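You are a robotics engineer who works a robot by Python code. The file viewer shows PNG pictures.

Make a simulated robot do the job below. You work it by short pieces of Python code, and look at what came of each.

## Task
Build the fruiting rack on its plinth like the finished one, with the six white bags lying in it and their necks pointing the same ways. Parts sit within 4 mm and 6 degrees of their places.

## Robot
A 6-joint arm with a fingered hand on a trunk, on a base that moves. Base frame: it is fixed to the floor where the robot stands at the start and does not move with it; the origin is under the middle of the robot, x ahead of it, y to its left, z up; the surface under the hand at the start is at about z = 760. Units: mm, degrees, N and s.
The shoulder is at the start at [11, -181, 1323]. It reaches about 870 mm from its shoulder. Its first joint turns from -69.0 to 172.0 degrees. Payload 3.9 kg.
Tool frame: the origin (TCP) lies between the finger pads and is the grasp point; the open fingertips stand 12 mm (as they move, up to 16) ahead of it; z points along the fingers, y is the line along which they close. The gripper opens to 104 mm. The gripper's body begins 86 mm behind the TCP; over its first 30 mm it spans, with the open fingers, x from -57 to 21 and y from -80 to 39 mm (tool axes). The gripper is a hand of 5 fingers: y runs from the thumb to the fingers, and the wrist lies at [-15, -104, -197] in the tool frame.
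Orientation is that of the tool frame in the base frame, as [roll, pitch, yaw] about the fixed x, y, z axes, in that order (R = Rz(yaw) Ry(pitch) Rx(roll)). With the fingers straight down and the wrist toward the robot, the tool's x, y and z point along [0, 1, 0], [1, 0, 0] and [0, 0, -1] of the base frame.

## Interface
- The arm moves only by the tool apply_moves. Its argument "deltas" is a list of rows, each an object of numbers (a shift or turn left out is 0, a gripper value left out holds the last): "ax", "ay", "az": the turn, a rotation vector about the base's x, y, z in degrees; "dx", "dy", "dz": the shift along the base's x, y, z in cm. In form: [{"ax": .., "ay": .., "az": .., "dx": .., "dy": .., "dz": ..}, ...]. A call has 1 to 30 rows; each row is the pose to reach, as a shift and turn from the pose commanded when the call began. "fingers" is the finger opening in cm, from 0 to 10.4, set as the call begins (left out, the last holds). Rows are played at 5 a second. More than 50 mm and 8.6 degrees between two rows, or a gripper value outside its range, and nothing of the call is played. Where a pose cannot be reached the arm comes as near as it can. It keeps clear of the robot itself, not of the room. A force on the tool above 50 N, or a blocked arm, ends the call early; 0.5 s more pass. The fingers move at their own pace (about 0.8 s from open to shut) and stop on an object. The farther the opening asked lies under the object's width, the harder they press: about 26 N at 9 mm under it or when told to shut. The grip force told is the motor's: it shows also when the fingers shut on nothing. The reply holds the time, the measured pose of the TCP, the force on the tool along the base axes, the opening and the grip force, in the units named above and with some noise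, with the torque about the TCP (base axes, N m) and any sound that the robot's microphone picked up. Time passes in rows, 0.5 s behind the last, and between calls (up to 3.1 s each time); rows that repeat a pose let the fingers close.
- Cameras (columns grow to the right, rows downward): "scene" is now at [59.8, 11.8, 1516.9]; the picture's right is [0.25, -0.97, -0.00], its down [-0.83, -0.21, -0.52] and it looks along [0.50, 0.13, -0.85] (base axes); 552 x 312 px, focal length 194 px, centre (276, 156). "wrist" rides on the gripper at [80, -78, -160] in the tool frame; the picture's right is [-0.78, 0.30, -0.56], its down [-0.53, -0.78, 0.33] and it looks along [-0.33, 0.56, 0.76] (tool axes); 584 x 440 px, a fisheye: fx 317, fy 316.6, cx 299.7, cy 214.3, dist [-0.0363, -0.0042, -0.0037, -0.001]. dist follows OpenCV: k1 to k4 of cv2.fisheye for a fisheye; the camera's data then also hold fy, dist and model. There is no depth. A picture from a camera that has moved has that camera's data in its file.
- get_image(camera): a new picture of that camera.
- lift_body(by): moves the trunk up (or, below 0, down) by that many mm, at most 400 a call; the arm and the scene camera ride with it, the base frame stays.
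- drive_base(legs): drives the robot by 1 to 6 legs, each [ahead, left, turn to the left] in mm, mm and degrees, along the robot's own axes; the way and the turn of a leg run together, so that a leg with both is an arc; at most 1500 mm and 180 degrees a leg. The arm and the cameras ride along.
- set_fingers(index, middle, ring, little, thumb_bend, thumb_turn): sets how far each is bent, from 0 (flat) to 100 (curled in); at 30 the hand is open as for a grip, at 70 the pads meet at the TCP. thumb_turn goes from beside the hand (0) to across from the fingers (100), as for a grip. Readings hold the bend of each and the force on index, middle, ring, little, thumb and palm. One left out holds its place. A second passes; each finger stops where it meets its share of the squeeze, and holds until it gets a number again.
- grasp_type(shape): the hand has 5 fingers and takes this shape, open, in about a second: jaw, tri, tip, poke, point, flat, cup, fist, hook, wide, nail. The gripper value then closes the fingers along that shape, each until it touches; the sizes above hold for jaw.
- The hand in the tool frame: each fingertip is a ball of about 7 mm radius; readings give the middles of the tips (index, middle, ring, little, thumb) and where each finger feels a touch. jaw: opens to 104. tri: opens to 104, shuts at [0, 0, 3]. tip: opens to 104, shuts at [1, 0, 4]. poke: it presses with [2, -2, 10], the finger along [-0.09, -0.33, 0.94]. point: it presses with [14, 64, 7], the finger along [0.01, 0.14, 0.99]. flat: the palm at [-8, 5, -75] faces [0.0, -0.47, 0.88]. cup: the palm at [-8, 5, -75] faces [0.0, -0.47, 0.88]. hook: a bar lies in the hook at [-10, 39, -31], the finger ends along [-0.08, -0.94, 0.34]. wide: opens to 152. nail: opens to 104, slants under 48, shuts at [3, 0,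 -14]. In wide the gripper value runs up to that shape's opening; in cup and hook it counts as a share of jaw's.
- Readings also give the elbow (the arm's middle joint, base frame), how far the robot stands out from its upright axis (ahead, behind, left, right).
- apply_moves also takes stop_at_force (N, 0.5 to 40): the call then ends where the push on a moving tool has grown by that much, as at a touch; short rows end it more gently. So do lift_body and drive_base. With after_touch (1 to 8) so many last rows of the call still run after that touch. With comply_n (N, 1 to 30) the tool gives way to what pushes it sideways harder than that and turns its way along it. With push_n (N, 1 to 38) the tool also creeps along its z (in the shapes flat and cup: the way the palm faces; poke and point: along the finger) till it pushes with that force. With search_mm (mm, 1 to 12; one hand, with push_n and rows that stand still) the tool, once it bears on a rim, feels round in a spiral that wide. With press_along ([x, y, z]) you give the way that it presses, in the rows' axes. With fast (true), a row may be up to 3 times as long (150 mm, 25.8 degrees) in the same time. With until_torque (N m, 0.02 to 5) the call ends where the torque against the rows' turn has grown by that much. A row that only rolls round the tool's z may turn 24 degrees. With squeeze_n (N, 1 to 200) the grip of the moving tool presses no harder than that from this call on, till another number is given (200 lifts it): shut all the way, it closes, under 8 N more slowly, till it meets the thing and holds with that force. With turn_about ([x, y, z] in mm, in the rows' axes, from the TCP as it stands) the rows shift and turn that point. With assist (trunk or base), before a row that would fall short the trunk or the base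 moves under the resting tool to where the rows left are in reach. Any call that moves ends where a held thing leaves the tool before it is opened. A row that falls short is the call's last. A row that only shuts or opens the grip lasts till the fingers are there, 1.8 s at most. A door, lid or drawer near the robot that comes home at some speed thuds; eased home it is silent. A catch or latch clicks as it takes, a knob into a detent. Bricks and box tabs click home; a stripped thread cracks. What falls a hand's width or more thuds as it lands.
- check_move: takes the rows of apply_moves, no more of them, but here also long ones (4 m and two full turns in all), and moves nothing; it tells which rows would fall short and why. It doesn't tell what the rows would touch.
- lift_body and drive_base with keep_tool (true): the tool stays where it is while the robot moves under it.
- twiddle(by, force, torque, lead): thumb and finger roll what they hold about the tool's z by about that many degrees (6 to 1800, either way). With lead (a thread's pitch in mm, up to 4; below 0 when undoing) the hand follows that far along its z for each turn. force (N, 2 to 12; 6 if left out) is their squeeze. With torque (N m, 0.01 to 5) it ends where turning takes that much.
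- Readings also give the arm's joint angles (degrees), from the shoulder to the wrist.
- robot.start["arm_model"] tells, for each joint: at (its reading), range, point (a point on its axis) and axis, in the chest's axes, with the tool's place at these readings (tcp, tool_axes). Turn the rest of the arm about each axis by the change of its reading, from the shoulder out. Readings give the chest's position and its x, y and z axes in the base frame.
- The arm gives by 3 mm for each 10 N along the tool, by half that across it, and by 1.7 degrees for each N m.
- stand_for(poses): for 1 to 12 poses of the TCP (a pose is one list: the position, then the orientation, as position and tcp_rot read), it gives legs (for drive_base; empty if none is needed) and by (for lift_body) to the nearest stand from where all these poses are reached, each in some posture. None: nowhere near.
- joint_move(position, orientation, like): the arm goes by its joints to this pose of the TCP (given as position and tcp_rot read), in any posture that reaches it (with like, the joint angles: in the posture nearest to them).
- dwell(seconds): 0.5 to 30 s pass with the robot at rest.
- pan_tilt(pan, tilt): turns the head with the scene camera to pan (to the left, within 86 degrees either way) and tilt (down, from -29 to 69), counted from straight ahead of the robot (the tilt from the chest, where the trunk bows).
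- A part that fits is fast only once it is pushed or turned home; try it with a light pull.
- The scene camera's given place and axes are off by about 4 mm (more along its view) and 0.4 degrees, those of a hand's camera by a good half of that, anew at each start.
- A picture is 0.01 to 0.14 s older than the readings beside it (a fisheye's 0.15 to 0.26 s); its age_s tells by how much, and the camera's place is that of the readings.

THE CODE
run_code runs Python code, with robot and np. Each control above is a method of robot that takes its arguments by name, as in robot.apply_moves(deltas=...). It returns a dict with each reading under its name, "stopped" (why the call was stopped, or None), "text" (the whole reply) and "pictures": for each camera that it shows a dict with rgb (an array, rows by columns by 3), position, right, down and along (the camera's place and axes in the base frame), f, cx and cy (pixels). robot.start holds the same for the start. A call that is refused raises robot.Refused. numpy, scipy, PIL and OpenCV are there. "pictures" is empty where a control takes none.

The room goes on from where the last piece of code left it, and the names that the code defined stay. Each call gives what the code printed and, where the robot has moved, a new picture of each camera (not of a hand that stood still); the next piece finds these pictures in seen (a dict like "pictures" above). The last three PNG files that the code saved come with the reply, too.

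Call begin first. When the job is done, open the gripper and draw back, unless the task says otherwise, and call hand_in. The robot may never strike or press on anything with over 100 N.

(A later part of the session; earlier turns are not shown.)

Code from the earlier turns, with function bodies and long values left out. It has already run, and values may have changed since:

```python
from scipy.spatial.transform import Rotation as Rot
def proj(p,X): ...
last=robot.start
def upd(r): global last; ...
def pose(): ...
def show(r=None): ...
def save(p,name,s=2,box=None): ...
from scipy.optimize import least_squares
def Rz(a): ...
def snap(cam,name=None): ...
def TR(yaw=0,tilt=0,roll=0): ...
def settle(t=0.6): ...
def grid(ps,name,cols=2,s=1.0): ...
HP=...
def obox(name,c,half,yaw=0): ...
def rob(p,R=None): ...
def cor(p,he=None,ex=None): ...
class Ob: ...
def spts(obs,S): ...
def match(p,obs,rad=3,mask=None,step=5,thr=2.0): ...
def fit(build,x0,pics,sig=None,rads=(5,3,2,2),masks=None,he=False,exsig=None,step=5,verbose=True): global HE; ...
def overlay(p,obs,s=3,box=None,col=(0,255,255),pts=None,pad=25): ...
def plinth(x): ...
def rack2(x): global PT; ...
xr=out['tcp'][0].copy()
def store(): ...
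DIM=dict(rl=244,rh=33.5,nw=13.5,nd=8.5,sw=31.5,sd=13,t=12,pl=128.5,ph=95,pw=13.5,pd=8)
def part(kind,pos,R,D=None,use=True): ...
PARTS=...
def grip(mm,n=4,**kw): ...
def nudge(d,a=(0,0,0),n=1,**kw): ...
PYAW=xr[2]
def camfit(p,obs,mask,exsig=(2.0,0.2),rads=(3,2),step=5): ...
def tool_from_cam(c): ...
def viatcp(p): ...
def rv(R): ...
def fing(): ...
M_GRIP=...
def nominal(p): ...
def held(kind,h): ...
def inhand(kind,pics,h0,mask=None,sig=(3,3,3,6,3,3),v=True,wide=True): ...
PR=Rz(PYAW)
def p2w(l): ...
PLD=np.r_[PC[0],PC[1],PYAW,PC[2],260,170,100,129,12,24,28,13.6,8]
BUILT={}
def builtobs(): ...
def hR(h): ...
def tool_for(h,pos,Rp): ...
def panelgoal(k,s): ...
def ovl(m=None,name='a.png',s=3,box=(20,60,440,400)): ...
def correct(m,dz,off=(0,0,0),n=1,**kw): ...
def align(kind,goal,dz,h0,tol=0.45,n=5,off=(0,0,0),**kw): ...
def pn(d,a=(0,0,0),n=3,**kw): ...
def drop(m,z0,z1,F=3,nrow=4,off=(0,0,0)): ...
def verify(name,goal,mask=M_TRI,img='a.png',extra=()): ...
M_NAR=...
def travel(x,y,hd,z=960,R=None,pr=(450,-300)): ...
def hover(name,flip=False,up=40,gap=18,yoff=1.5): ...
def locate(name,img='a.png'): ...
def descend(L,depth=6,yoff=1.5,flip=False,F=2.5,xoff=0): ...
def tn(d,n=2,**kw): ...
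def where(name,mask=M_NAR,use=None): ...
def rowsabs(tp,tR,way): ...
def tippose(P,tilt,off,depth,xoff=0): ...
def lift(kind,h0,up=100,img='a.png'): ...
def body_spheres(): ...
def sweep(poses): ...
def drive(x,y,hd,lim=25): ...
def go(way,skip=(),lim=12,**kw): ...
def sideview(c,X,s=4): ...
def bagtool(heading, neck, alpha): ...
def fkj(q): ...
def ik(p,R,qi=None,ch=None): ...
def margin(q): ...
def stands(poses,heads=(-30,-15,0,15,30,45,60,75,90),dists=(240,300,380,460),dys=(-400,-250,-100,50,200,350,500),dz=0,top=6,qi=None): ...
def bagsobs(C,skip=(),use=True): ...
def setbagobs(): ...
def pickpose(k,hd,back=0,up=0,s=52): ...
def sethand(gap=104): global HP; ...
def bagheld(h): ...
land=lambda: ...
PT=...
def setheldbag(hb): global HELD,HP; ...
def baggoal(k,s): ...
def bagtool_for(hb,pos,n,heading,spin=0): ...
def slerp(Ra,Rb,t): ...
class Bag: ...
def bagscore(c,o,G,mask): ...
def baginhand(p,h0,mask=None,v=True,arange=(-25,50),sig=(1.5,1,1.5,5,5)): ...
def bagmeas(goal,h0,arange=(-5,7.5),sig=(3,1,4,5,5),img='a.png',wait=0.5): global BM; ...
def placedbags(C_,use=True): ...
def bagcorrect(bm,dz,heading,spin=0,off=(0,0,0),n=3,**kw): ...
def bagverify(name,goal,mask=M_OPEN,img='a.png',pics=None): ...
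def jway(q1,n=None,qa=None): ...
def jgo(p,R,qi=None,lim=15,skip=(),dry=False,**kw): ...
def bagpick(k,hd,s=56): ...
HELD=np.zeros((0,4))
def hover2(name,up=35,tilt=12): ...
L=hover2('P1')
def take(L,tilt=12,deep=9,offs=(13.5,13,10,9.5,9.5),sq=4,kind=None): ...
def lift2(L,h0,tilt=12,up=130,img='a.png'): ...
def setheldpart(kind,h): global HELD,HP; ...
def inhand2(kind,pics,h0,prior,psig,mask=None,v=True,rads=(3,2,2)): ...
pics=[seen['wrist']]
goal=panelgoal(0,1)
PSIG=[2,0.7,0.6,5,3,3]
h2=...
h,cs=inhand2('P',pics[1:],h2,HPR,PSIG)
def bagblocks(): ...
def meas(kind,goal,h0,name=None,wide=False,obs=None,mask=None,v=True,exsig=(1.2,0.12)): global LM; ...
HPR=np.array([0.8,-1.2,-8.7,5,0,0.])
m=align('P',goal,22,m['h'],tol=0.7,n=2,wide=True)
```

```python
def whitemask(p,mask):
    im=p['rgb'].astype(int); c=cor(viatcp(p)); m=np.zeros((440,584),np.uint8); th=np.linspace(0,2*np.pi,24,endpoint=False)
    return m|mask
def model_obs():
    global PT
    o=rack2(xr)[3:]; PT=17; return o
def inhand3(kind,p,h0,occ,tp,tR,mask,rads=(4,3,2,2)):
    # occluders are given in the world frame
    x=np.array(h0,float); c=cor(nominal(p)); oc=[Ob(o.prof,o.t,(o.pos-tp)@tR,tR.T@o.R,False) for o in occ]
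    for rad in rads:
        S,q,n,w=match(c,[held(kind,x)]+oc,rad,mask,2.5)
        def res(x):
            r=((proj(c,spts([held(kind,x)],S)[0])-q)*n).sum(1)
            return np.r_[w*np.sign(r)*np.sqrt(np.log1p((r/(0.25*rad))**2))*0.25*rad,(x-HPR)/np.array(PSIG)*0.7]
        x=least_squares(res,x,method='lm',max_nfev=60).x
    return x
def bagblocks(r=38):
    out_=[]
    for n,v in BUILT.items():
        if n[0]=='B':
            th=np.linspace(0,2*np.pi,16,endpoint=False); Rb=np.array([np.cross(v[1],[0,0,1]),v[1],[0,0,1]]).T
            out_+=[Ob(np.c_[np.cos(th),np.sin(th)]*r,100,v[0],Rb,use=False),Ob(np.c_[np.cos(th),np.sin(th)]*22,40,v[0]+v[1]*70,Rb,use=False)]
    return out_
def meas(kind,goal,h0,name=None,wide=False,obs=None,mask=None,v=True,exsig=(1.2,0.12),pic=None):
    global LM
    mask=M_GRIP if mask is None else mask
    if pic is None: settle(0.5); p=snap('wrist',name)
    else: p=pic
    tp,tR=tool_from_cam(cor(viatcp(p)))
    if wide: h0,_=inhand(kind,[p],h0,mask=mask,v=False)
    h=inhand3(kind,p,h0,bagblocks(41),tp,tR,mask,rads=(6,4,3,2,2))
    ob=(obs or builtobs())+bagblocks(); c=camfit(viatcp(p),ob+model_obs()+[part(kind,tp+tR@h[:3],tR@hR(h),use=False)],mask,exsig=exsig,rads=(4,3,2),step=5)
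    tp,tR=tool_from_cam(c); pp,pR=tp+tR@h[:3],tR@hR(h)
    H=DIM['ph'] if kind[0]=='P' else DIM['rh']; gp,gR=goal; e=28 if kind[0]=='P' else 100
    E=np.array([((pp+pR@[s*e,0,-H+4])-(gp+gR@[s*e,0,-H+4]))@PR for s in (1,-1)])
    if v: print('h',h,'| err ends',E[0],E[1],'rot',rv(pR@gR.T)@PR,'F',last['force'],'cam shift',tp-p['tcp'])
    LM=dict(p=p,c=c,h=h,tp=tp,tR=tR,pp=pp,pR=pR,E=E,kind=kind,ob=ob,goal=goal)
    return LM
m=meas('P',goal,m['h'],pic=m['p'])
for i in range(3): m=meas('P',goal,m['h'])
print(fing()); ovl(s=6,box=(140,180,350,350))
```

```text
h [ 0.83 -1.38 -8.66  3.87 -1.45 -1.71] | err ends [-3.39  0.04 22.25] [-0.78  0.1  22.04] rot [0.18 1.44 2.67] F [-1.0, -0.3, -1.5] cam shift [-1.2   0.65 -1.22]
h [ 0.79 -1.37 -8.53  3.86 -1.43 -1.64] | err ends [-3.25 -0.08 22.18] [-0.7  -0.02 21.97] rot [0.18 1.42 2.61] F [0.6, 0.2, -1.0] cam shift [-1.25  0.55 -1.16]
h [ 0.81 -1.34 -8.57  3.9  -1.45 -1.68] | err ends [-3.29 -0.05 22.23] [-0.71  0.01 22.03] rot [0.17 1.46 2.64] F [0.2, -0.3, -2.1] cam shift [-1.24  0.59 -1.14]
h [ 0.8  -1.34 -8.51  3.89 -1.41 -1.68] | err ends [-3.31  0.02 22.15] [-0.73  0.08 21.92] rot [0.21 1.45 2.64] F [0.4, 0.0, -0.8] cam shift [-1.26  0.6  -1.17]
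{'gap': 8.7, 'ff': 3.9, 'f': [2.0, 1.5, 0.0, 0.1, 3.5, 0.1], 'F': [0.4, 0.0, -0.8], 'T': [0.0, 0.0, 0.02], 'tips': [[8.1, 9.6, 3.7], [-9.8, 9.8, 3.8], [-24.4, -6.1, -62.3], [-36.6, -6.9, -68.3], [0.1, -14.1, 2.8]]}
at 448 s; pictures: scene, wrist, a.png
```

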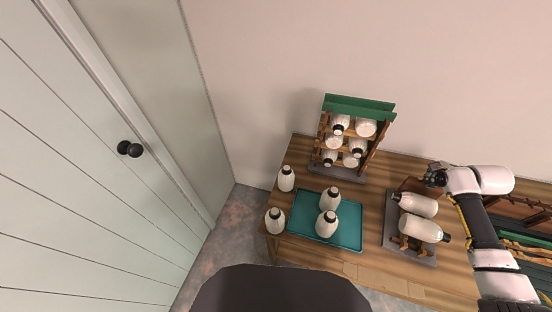

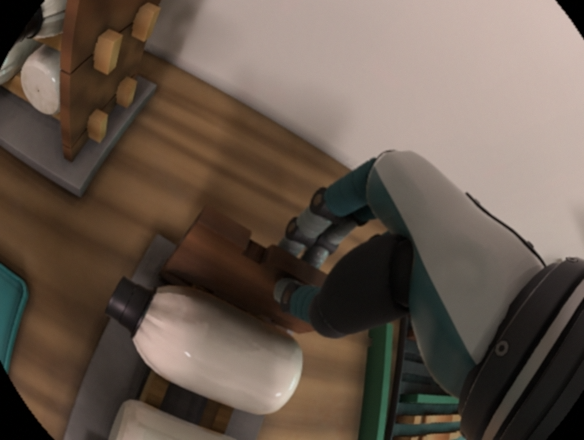

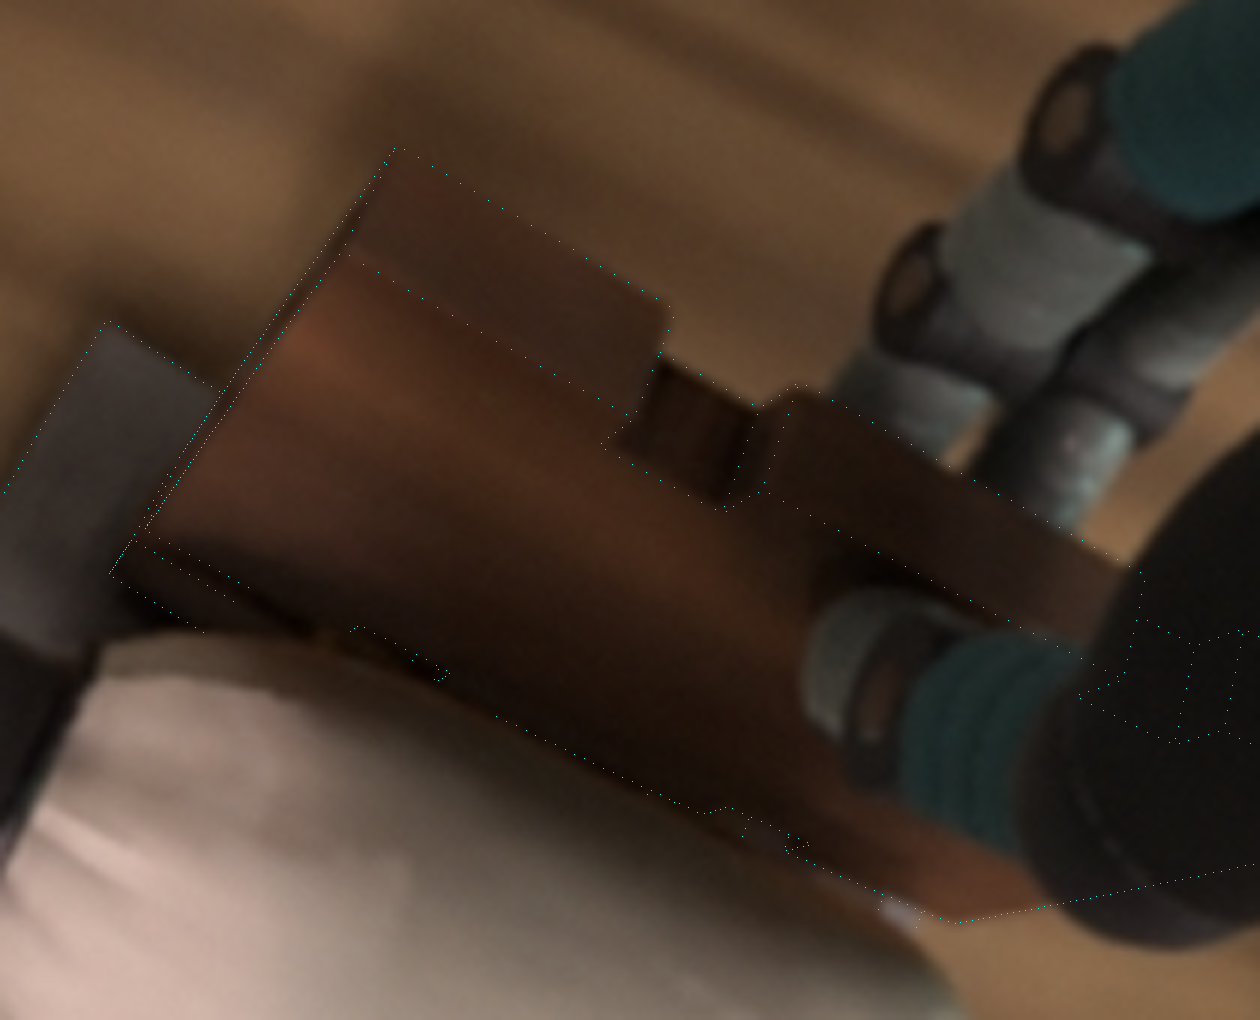

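```python
def align(kind,goal,dz,h0,tol=0.45,n=5,off=(0,0,0),m=None,rows=3,**kw):
    m=m or meas(kind,goal,h0,**kw)
    for i in range(n):
        E=m['E']-np.array(off)-[0,0,dz]
        if np.abs(E[:,:2]).max()<tol and np.abs(E[:,2]).max()<1.5 and np.linalg.norm(rv(m['pR']@goal[1].T))<1.5: break
        correct(m,dz,off,n=rows); m=meas(kind,goal,m['h'],**kw)
    return m
m=align('P',goal,20,m['h'],tol=1.0,n=4,m=m)
drop(m,18,11,nrow=2); m=meas('P',goal,m['h']); print(fing())
```

```text
h [ 0.78 -1.27 -8.55  4.02 -1.49 -1.69] | err ends [-0.04  0.09 19.67] [ 0.15  0.09 19.87] rot [-0.2  -0.02  0.2 ] F [-0.1, -0.4, -1.1] cam shift [-1.17  0.94 -1.1 ]
drop: free []
h [ 1.05 -1.32 -8.42  3.18 -0.66 -0.65] | err ends [ 0.62  1.25 12.17] [-0.16  1.27 11.09] rot [ 1.09 -0.65 -0.81] F [0.3, -0.5, -0.9] cam shift [ 0.72  0.66 -0.15]
{'gap': 6.8, 'ff': 3.9, 'f': [2.2, 1.4, 0.0, 0.0, 3.5, 0.0], 'F': [0.3, -0.5, -0.9], 'T': [0.03, -0.02, 0.03], 'tips': [[8.1, 9.6, 3.7], [-9.8, 9.8, 3.8], [-24.4, -6.1, -62.3], [-36.6, -6.9, -68.3], [1.2, -14.0, 2.4]]}
at 451 s; pictures: scene, wrist
```

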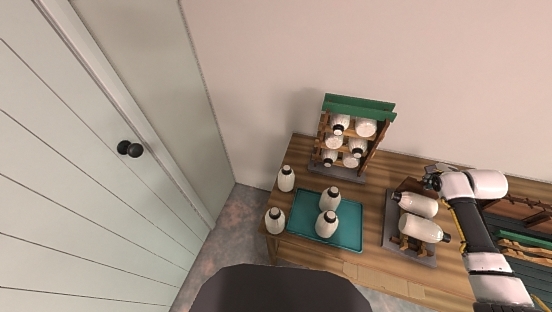

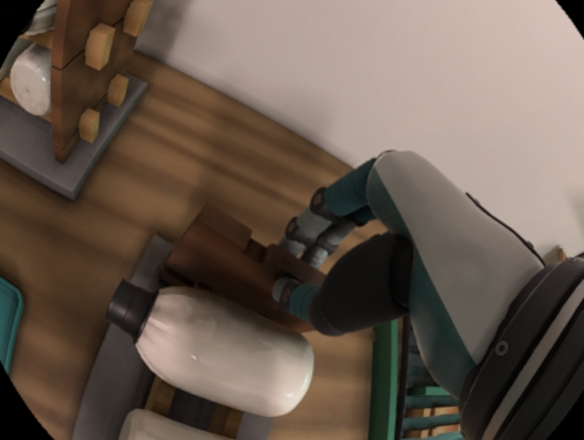

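```python
drop(m,10.5,-3,nrow=5,F=2.5,off=(0,0.4,0)); m=meas('P',goal,m['h']); print(fing(),last.get('touch')); ovl(s=4,box=(100,160,400,400))
```

```text
drop: stopped in row 6: the force on the tool  []
h [ 0.87 -1.08 -8.65  4.01 -0.51 -1.41] | err ends [-0.37  1.23  2.01] [0.08 1.23 2.02] rot [-0.02  0.75  0.46] F [0.3, -0.7, -0.2] cam shift [ 0.54 -0.49 -0.39]
{'gap': 8.3, 'ff': 3.9, 'f': [1.8, 1.4, 0.0, 0.1, 3.2, 0.0], 'F': [0.3, -0.7, -0.2], 'T': [-0.02, 0.0, 0.0], 'tips': [[8.1, 9.6, 3.7], [-9.2, 9.5, 5.1], [-24.4, -6.1, -62.3], [-36.6, -6.9, -68.3], [-0.4, -14.3, 2.6]]} [[8.7, 4.3, 3.8], [-9.2, 5.6, 3.9], None, None, [0.6, -8.1, 3.6]]
at 454 s; pictures: scene, wrist, a.png
```

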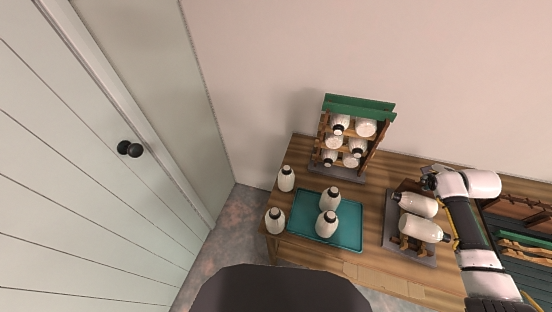

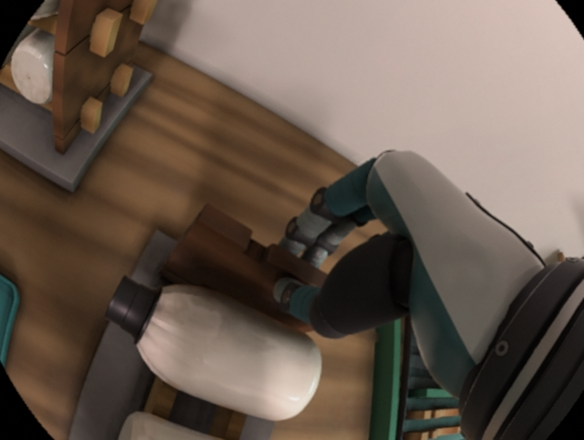

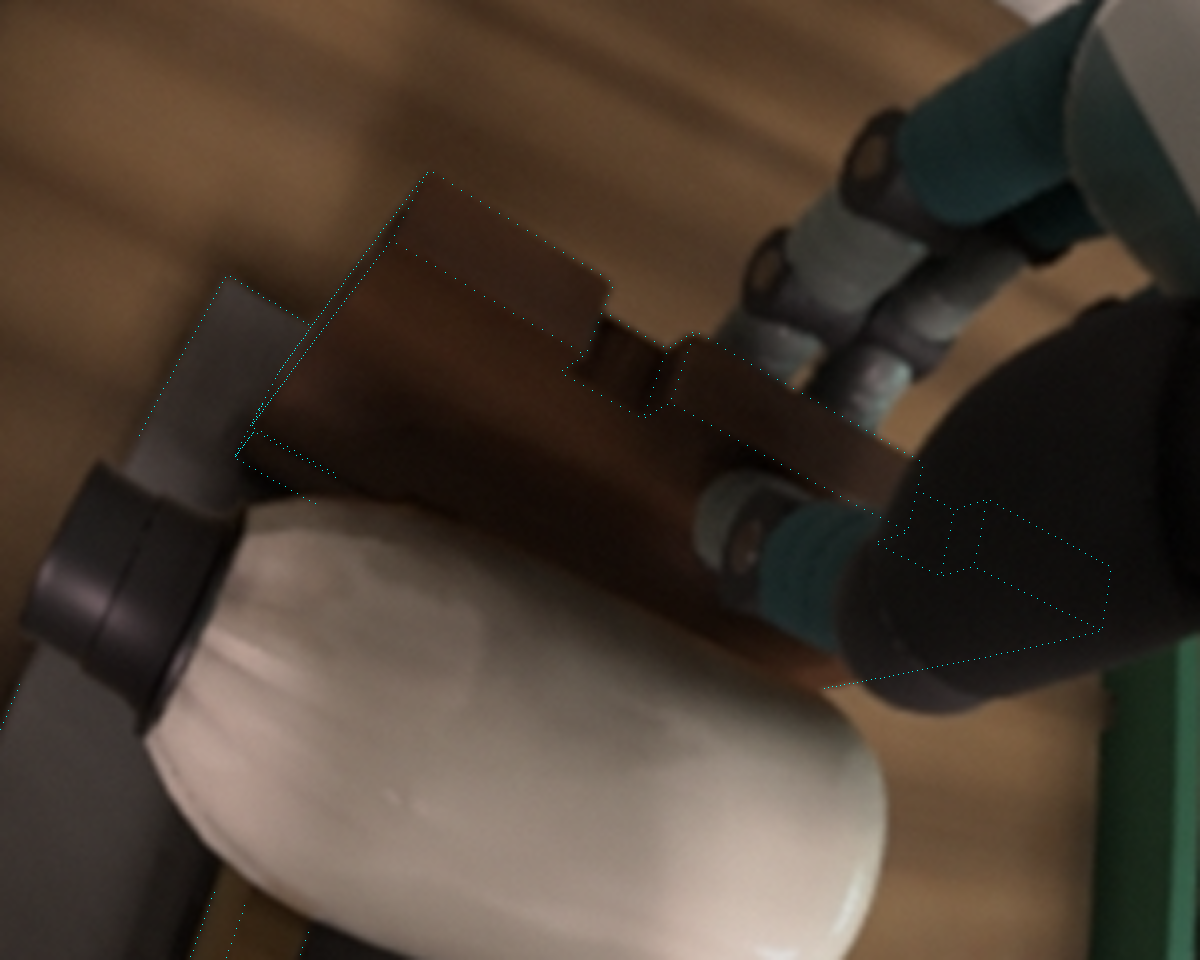

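```python
pn((0,-0.5,-3.5),n=4); print(settle(1)['mean force']); m=meas('P',goal,m['h']); print(fing(),last.get('touch'))
```

```text
[-0.26, 0.25, 2.07]
h [ 0.72 -0.59 -9.16  4.61  0.06 -1.21] | err ends [-1.02  1.82  0.72] [-0.75  1.82  0.19] rot [0.54 1.28 0.28] F [-0.4, 0.2, 1.5] cam shift [-0.52 -0.22 -0.01]
{'gap': 9.9, 'ff': 3.6, 'f': [1.9, 2.0, 0.1, 0.1, 4.2, 0.1], 'F': [-0.4, 0.2, 1.5], 'T': [0.01, -0.03, 0.01], 'tips': [[8.1, 9.6, 3.7], [-8.0, 10.4, 4.3], [-24.4, -6.1, -62.3], [-36.6, -6.9, -68.3], [-0.6, -13.7, 2.1]]} [[9.4, 5.0, 3.5], [-7.8, 4.8, 3.3], None, None, [0.4, -7.7, 2.6]]
at 457 s; pictures: scene, wrist
```

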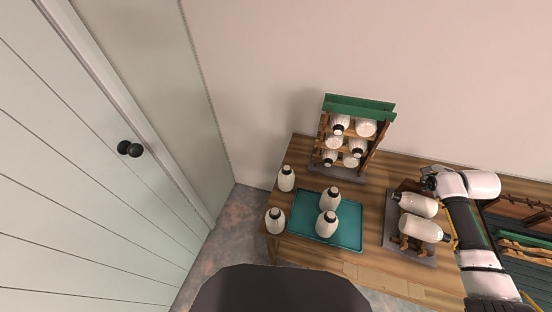

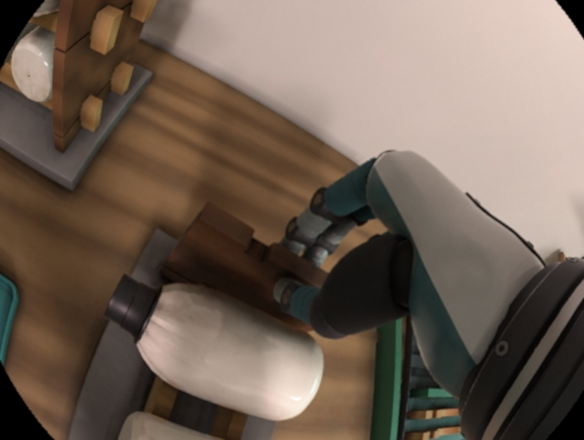

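```python
def release(gap=20,up=60):
    global HELD
    r=grip(gap,5); print(fing()); r=pn((0,0,16),n=4,stop_at_force=3); pn((0,0,up-16),n=3); HELD=np.zeros((0,4)); sethand(gap)
def verify(name,goal,mask=M_NAR,img='a.png',pics=None):
    if pics is None: settle(0.5); pics=[snap('wrist','v_'+name)]
    others=plinth(PLD)+[part(n,v[0],v[1]) for n,v in BUILT.items() if n[0]!='B' and n!=name]+bagblocks(39)+model_obs()
    def b(x): return others+[part(name,goal[0]+PR@x[:3],Rot.from_rotvec(np.radians(PR@x[3:])).as_matrix()@goal[1])]
    x,cs=fit(b,np.zeros(6),[viatcp(p) for p in pics],sig=[2,2,3,2,2,2],exsig=(1.2,0.12),masks=[mask]*len(pics),rads=(5,3,2),step=5,verbose=False)
    print('verify',name,x)
    if img: save(overlay(cs[0],b(x),2.5,(0,0,450,440)),img,1)
    return x
release(); BUILT['P1']=goal; verify('P1',goal,img='b.png'); obox('builtP',p2w([0,0,73]),(106,65,47),PYAW); store()
grip(18,3)
go(rob((500,-330,1010),TR(-10)))
drive(-60,-90,15)
L=hover2('P2')
```

```text
{'gap': 19.8, 'ff': 0.1, 'f': [0.0, 0.1, 0.1, 0.0, 0.0, 0.0], 'F': [-0.1, -0.1, -0.5], 'T': [0.01, 0.01, 0.04], 'tips': [[8.7, 16.3, 4.2], [-8.2, 16.8, 4.4], [-25.1, -6.8, -54.6], [-37.3, -7.3, -61.8], [0.1, -18.2, 2.7]]}
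verify P1 [ 0.49  0.25 -0.25 -0.98 -0.81  0.11]
plan [ 435.  259. 1010.] q [ 18.  20.   0. 111.  13. -92.  15.] ikerr 0 {'model': (33, 5), 'builtP': (50, 4)} every row is in reach
drive clearance [36, 35]
base [-60.1 -89.   15.5]
plan [ 563. -385.  894.] q [  8.  34.   0.  88.  27. -47.   9.] ikerr 0 {} every row is in reach
locate P2 [ 0.04  0.35  0.04 -0.29] tool [ 561.23 -385.33  894.06] read [ 562.  -385.7  891.8]
at 473 s; pictures: scene, wrist, b.png, a.png
```

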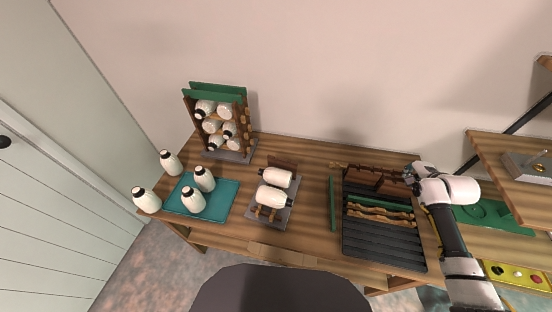

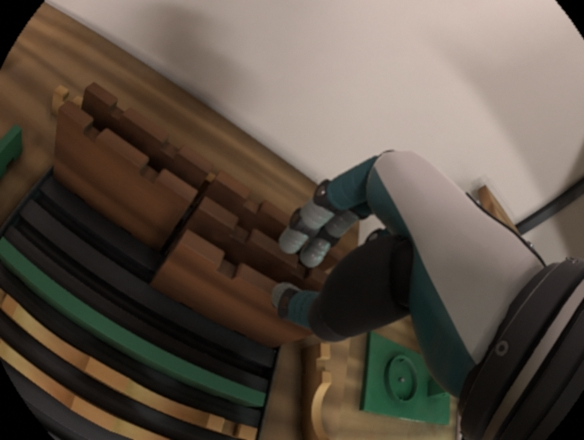

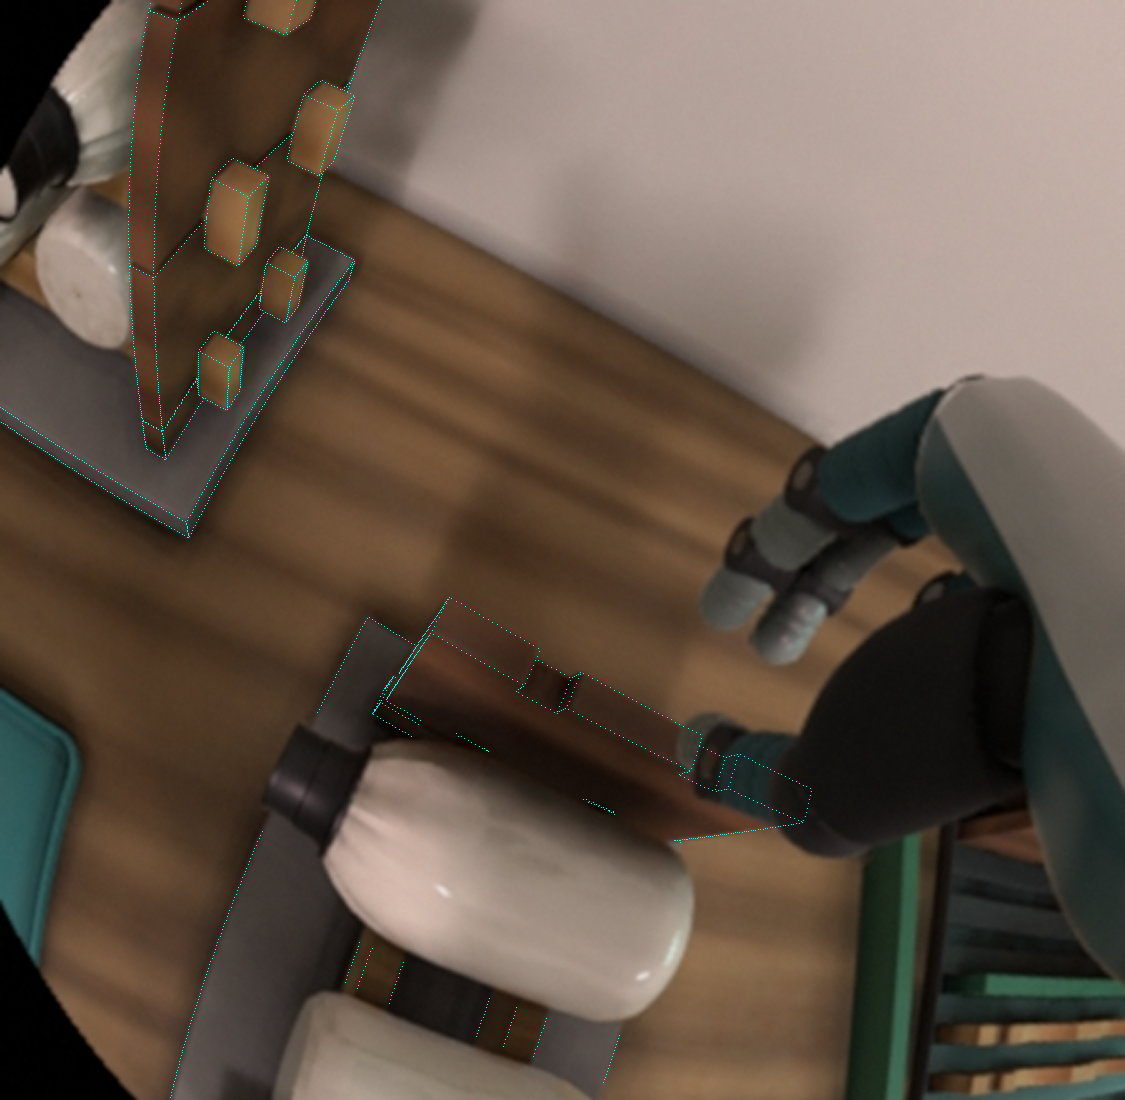

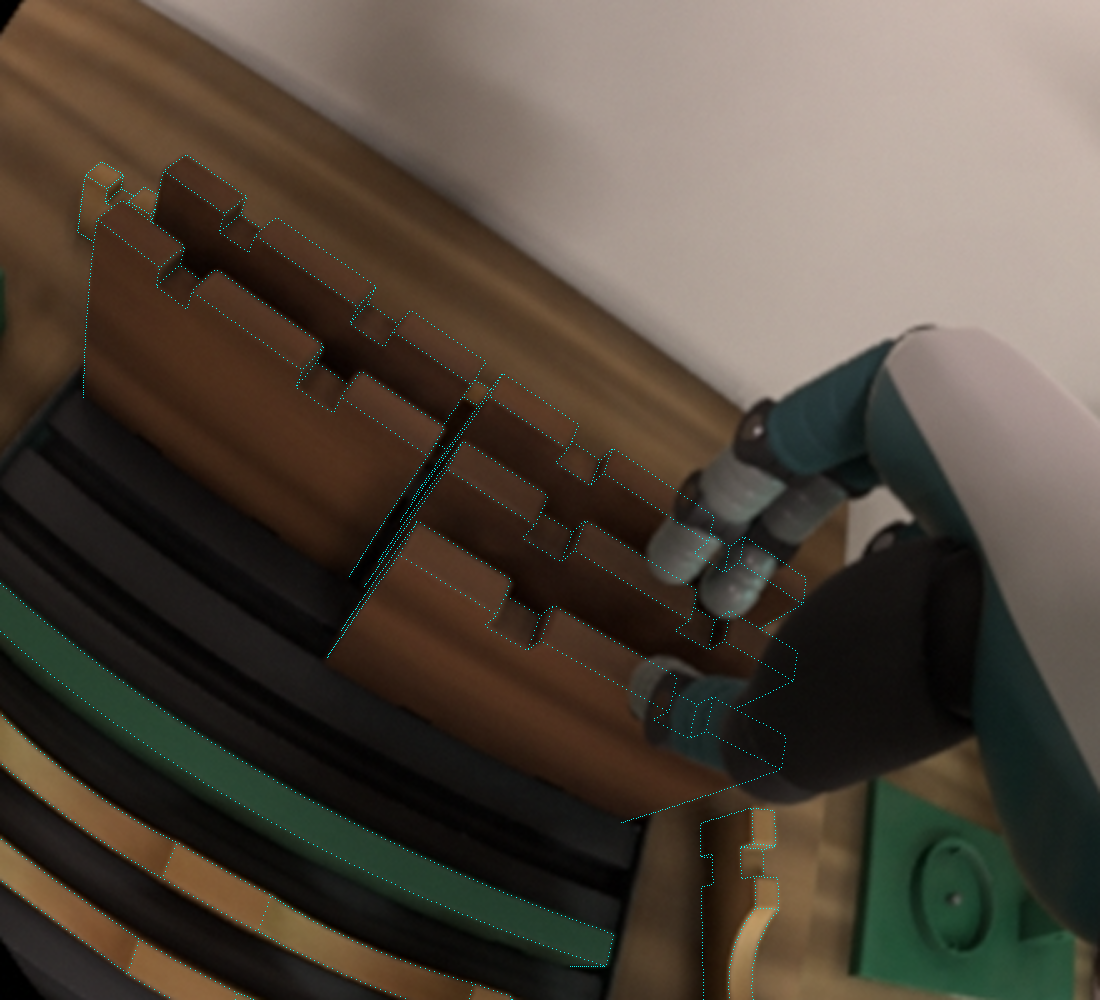

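```python
h=take(L,offs=(13.5,12,8,7,7),deep=10)
r=upd(robot.set_fingers(index=75,middle=75)); print(r['bend'],fing(),r.get('touch'))
h=lift2(L,h,up=125,img='b.png'); show()
```

```text
take: free [557.5, -384.8, 848.9] [ 556.51 -385.43  849.29] [-0.1, 0.3, 1.2] [0.0, 0.2, 0.1, 0.0, 0.1, 0.0] None
free [560.6, -385.1, 850.1] [0.7, -0.2, -0.2] [2.8, 1.4, 0.1, 0.1, 4.2, 0.1] [[8.8, 3.6, 4.2], [-8.6, 3.8, 3.6], None, None, [0.5, -7.9, 4.3]]
{'gap': 5.8, 'ff': 3.7, 'f': [2.6, 1.5, 0.1, 0.0, 4.1, 0.0], 'F': [-1.0, -1.0, 0.2], 'T': [0.02, 0.01, -0.01], 'tips': [[8.1, 8.8, 4.7], [-9.1, 10.6, 3.2], [-24.8, -6.0, -62.1], [-35.8, -7.1, -66.7], [-0.4, -14.4, 3.8]]} [[8.3, 3.4, 3.7], [-9.1, 4.3, 2.7], None, None, [0.8, -8.2, 3.6]]
inhand 839 [  0.21  -1.6  -12.25   5.27  -0.39  -0.55]
inhand 763 [ -0.05  -1.68 -10.07   4.15  -0.83   1.03]
inhand 751 [-0.2  -1.59 -9.35  3.83 -0.93  1.42]
[65.0, 67.0, 100.0, 100.0, 67.0, 100.0] {'gap': 10.6, 'ff': 3.0, 'f': [1.1, 1.9, 0.0, 0.0, 3.1, 0.0], 'F': [0.4, 1.1, 0.6], 'T': [0.04, 0.02, 0.04], 'tips': [[9.0, 11.0, 4.3], [-8.8, 11.0, 3.9], [-24.8, -6.0, -62.1], [-36.8, -7.3, -68.7], [-0.5, -12.5, 2.4]]} [[9.0, 5.5, 4.7], [-9.2, 5.4, 4.4], None, None, [-0.3, -6.2, 4.6]]
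lift None [-0.1, 1.2, -1.1]
inhand 825 [  0.13   0.47 -10.26   5.96  -1.71   2.31]
inhand 821 [ 0.15  0.18 -9.28  5.62 -1.84  2.42]
inhand 818 [  0.15   0.48 -10.28   5.97  -1.73   2.3 ]
{'gap': 10.6, 'ff': 2.6, 'f': [1.5, 1.7, 0.1, 0.1, 3.0, 0.0], 'F': [0.4, -0.2, -0.9], 'T': [0.03, 0.0, 0.01], 'tips': [[9.0, 11.0, 4.3], [-10.1, 9.6, 5.1], [-24.8, -6.0, -62.1], [-36.8, -7.3, -68.7], [-0.5, -12.5, 2.4]]}
t 483.1 pos [546.4, -388.3, 974.4] rot [-180.0, -0.1, 97.1] F [0.4, -0.2, -0.9] T [0.03, 0.0, 0.01] gap 10.6 ff 2.6 [1.5, 1.7, 0.1, 0.1, 3.0, 0.0] stop None
   q [14.3, 39.7, 0.0, 97.6, 32.7, -73.9, 13.2] elbow [144.4, -435.9, 1083.3] base [-60.1, -89.0, 15.5] trunk [-426.0, 31.0]
at 483 s; pictures: scene, wrist, a.png, b.png
```

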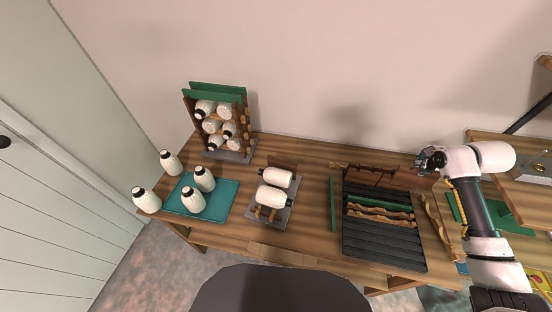

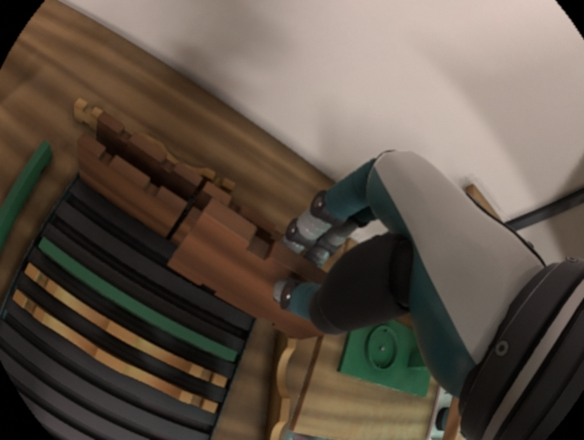

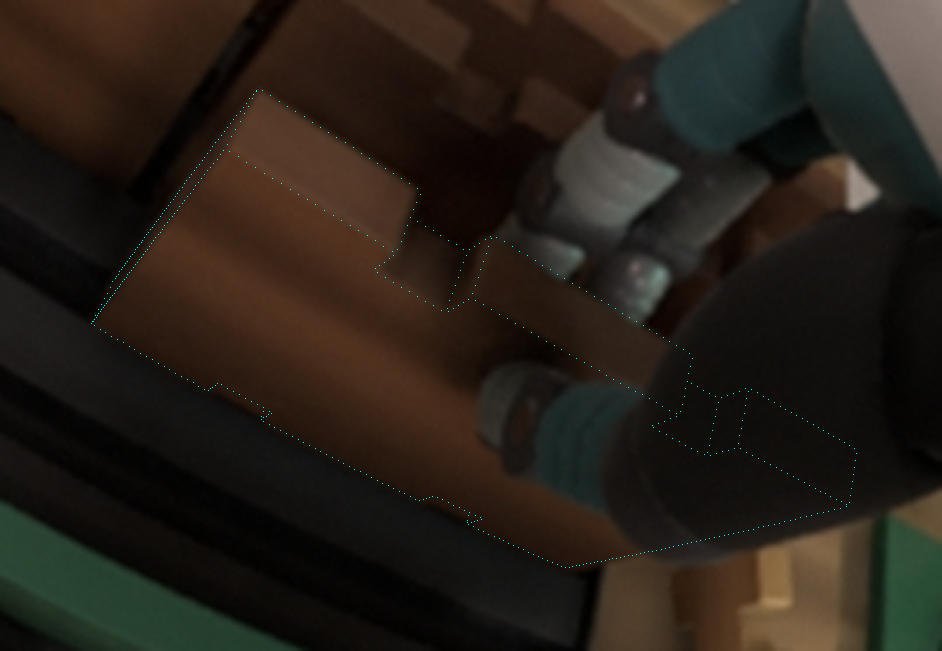

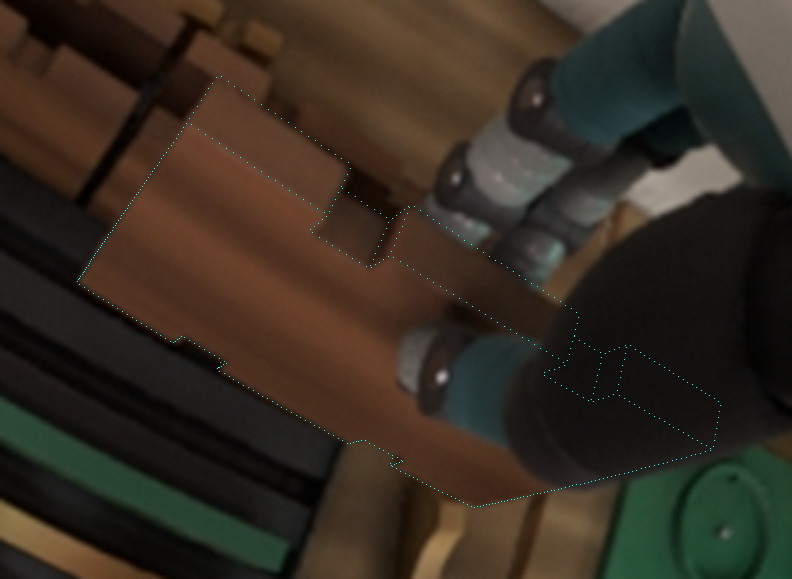

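```python
HPR=np.array([0.1,0.3,-10,5,0,0.])
go(rob((500,-300,1020),TR(-10)))
drive(-250,450,12)
goal=panelgoal(0,-1)
go(tool_for(h,goal[0]+[0,0,105],goal[1]),lim=5)
m=meas('P',goal,h,wide=True); correct(m,50,n=4,stop_at_force=3); m=meas('P',goal,m['h'],wide=True); correct(m,22,n=3,stop_at_force=3)
m=align('P',goal,21,m['h'],tol=0.9,n=3); ovl(box=(20,100,440,440)); print(fing())
```

```text
plan [ 502. -244. 1020.] q [ 20.  13.   0. 113.   7. -95.  13.] ikerr 0 {'panels': (44, 24)} every row is in reach
drive clearance [32, 32]
base [-249.1  454.9   11.8]
plan [291.  87. 997.] q [-12.  67.   0. 110.  41. -48.  37.] ikerr 0 {'builtB': (32, 24), 'builtP': (9, 20)} every row is in reach
h [  0.63  -0.53 -10.08   4.91  -2.48   2.79] | err ends [ -0.48  -0.21 103.26] [ -1.14  -0.21 103.67] rot [-0.43 -1.1  -0.68] F [0.3, 0.0, 0.0] cam shift [-0.27 -0.49  0.15]
h [  0.63  -0.51 -10.29   5.1   -2.38   2.5 ] | err ends [ 0.07 -1.25 49.38] [ 0.27 -1.25 49.78] rot [-0.41  0.12  0.21] F [0.9, 0.2, -0.5] cam shift [ 0.76  0.77 -1.06]
h [  0.51  -0.44 -10.02   5.11  -2.27   2.61] | err ends [ 0.61  0.49 21.16] [ 0.69  0.49 20.67] rot [ 0.5  -0.13  0.08] F [-0.5, 0.1, -1.3] cam shift [ 0.79 -1.08  0.04]
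{'gap': 10.6, 'ff': 3.1, 'f': [1.5, 1.7, 0.0, 0.1, 3.1, 0.0], 'F': [-0.5, 0.1, -1.3], 'T': [0.0, 0.01, -0.01], 'tips': [[9.0, 11.0, 4.3], [-10.1, 9.6, 5.1], [-24.8, -6.0, -62.1], [-36.8, -7.3, -68.7], [0.8, -13.7, 2.5]]}
at 497 s; pictures: scene, wrist, a.png
```

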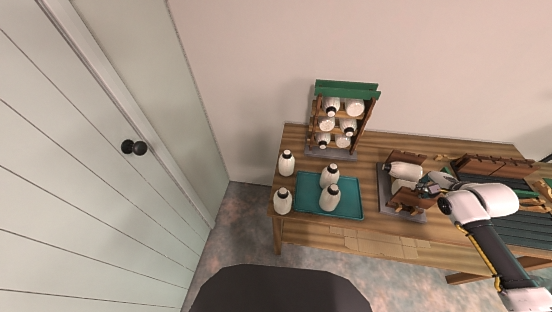

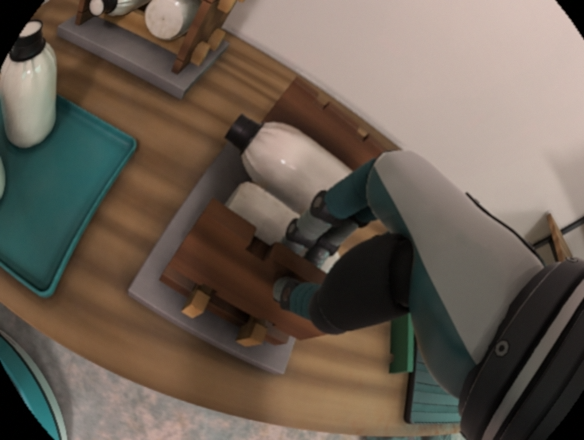

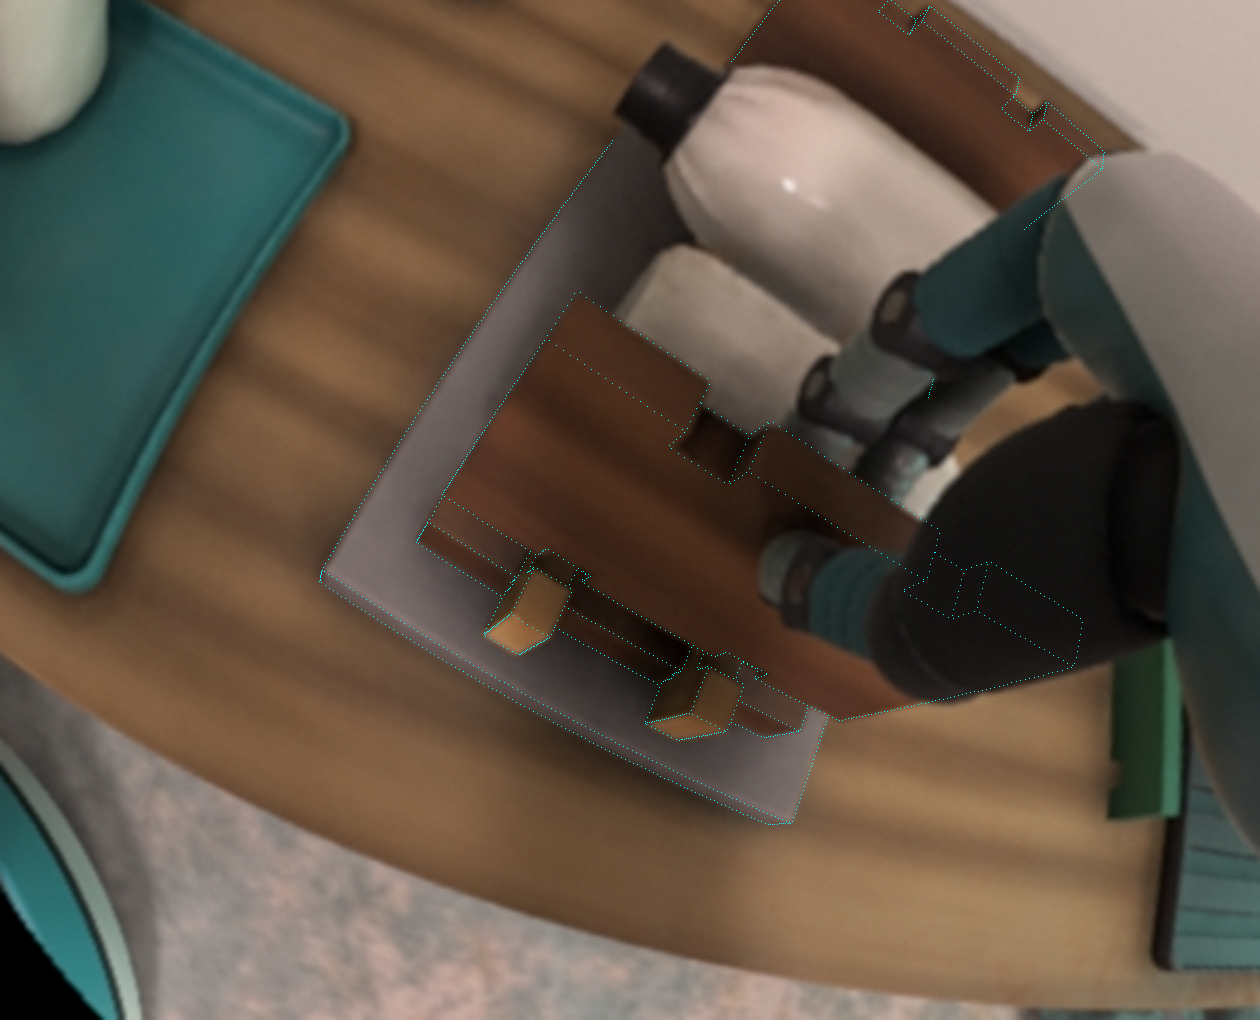

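```python
def seat(m,off=(0,0,0)):
    kind=m['kind']; goal=m['goal']
    drop(m,18,11,nrow=2,off=off); m=meas(kind,goal,m['h'])
    if np.abs(m['E'][:,2]).max()>14.5 or np.abs(m['E'][:,:2]-np.array(off[:2])).max()>2.5: print('not in'); return m
    drop(m,10.5,-2.5,nrow=5,F=2.5,off=off); m=meas(kind,goal,m['h'])
    if 0.8<m['E'][:,2].max()<5:
        pn((0,0,-(m['E'][:,2].mean()+1.0)),n=3); m=meas(kind,goal,m['h'])
    print(fing()); return m
m=seat(m); ovl(s=4,box=(100,160,400,400))
```

```text
drop: free []
h [  0.45  -0.58 -10.22   5.05  -2.     2.61] | err ends [-0.13  0.71 12.46] [-0.08  0.71 12.28] rot [0.18 0.22 0.05] F [-0.5, 0.0, -0.8] cam shift [ 0.06 -0.79  0.1 ]
drop: stopped in row 6: the force on the tool  []
h [  0.66   0.16 -10.68   5.05  -1.69   2.9 ] | err ends [0.86 1.07 2.54] [0.37 1.07 2.13] rot [ 0.42 -0.05 -0.5 ] F [-0.2, -0.3, -0.4] cam shift [ 0.11 -0.44 -0.65]
h [  0.73   0.37 -10.81   5.11  -1.74   3.  ] | err ends [1.3  0.99 0.87] [0.72 1.   0.5 ] rot [ 0.38 -0.03 -0.6 ] F [0.9, 0.8, 2.5] cam shift [-0.94 -0.23 -0.55]
{'gap': 10.5, 'ff': 3.1, 'f': [1.4, 1.7, 0.1, 0.0, 3.6, 0.0], 'F': [0.9, 0.8, 2.5], 'T': [0.02, 0.01, -0.01], 'tips': [[9.0, 11.0, 4.3], [-10.1, 9.6, 5.1], [-24.8, -6.0, -62.1], [-36.8, -7.3, -68.7], [0.8, -13.7, 2.5]]}
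at 502 s; pictures: scene, wrist, a.png
```

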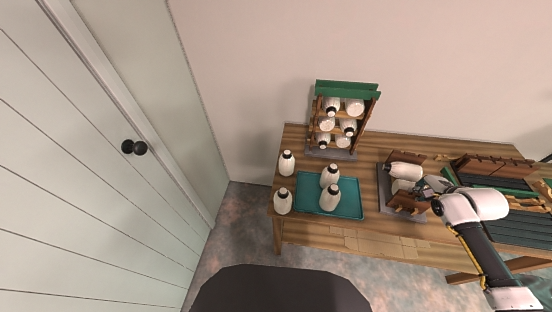

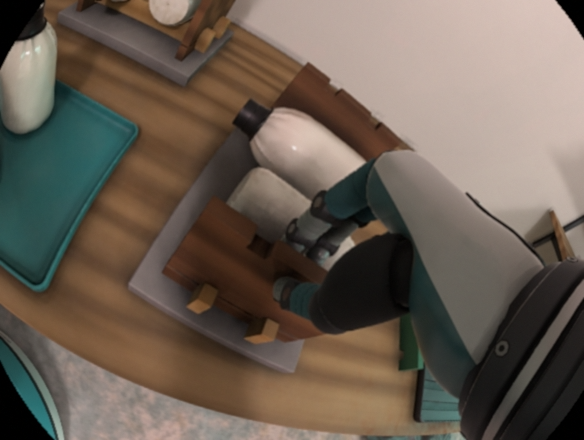

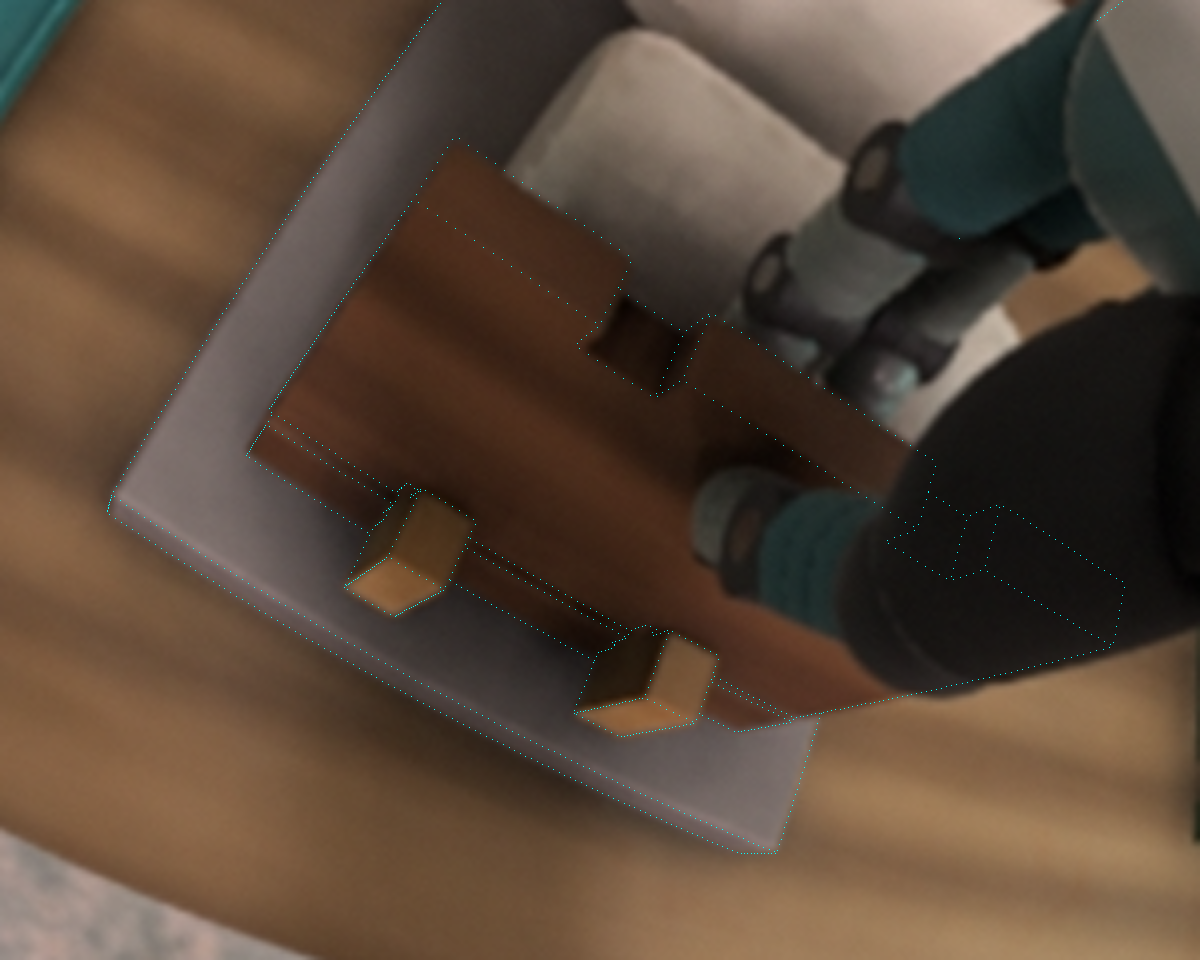

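```python
release(); BUILT['P2']=goal; verify('P2',goal,img='b.png'); store()
grip(18,3,squeeze_n=4)
go(rob((500,-330,1010),TR(-5)))
drive(-100,-60,8)
L=hover2('R3')
```

```text
{'gap': 18.0, 'ff': 0.0, 'f': [0.1, 0.1, 0.1, 0.0, 0.0, 0.0], 'F': [-0.2, 0.1, -0.4], 'T': [0.01, -0.02, 0.01], 'tips': [[9.7, 17.9, 4.4], [-8.4, 16.6, 4.7], [-24.5, -7.2, -55.8], [-36.2, -8.0, -62.2], [0.4, -18.4, 3.9]]}
verify P2 [-0.16 -0.21  1.63  1.17  0.87  0.68]
plan [ 308.  234. 1010.] q [ 18.  22.   0. 111.  17. -91.  12.] ikerr 0 {'builtP': (51, 4)} every row is in reach
drive clearance [96, 96]
base [-98.4 -57.8   8.3]
plan [ 426. -335.  835.] q [ -2.  21.   0.  96.  18. -44.   4.] ikerr 0 {} every row is in reach
locate R3 [-0.11  0.24  0.04 -0.07] tool [ 424.19 -334.68  833.97] read [ 425.3 -333.1  835.4]
at 517 s; pictures: scene, wrist, b.png, a.png
```

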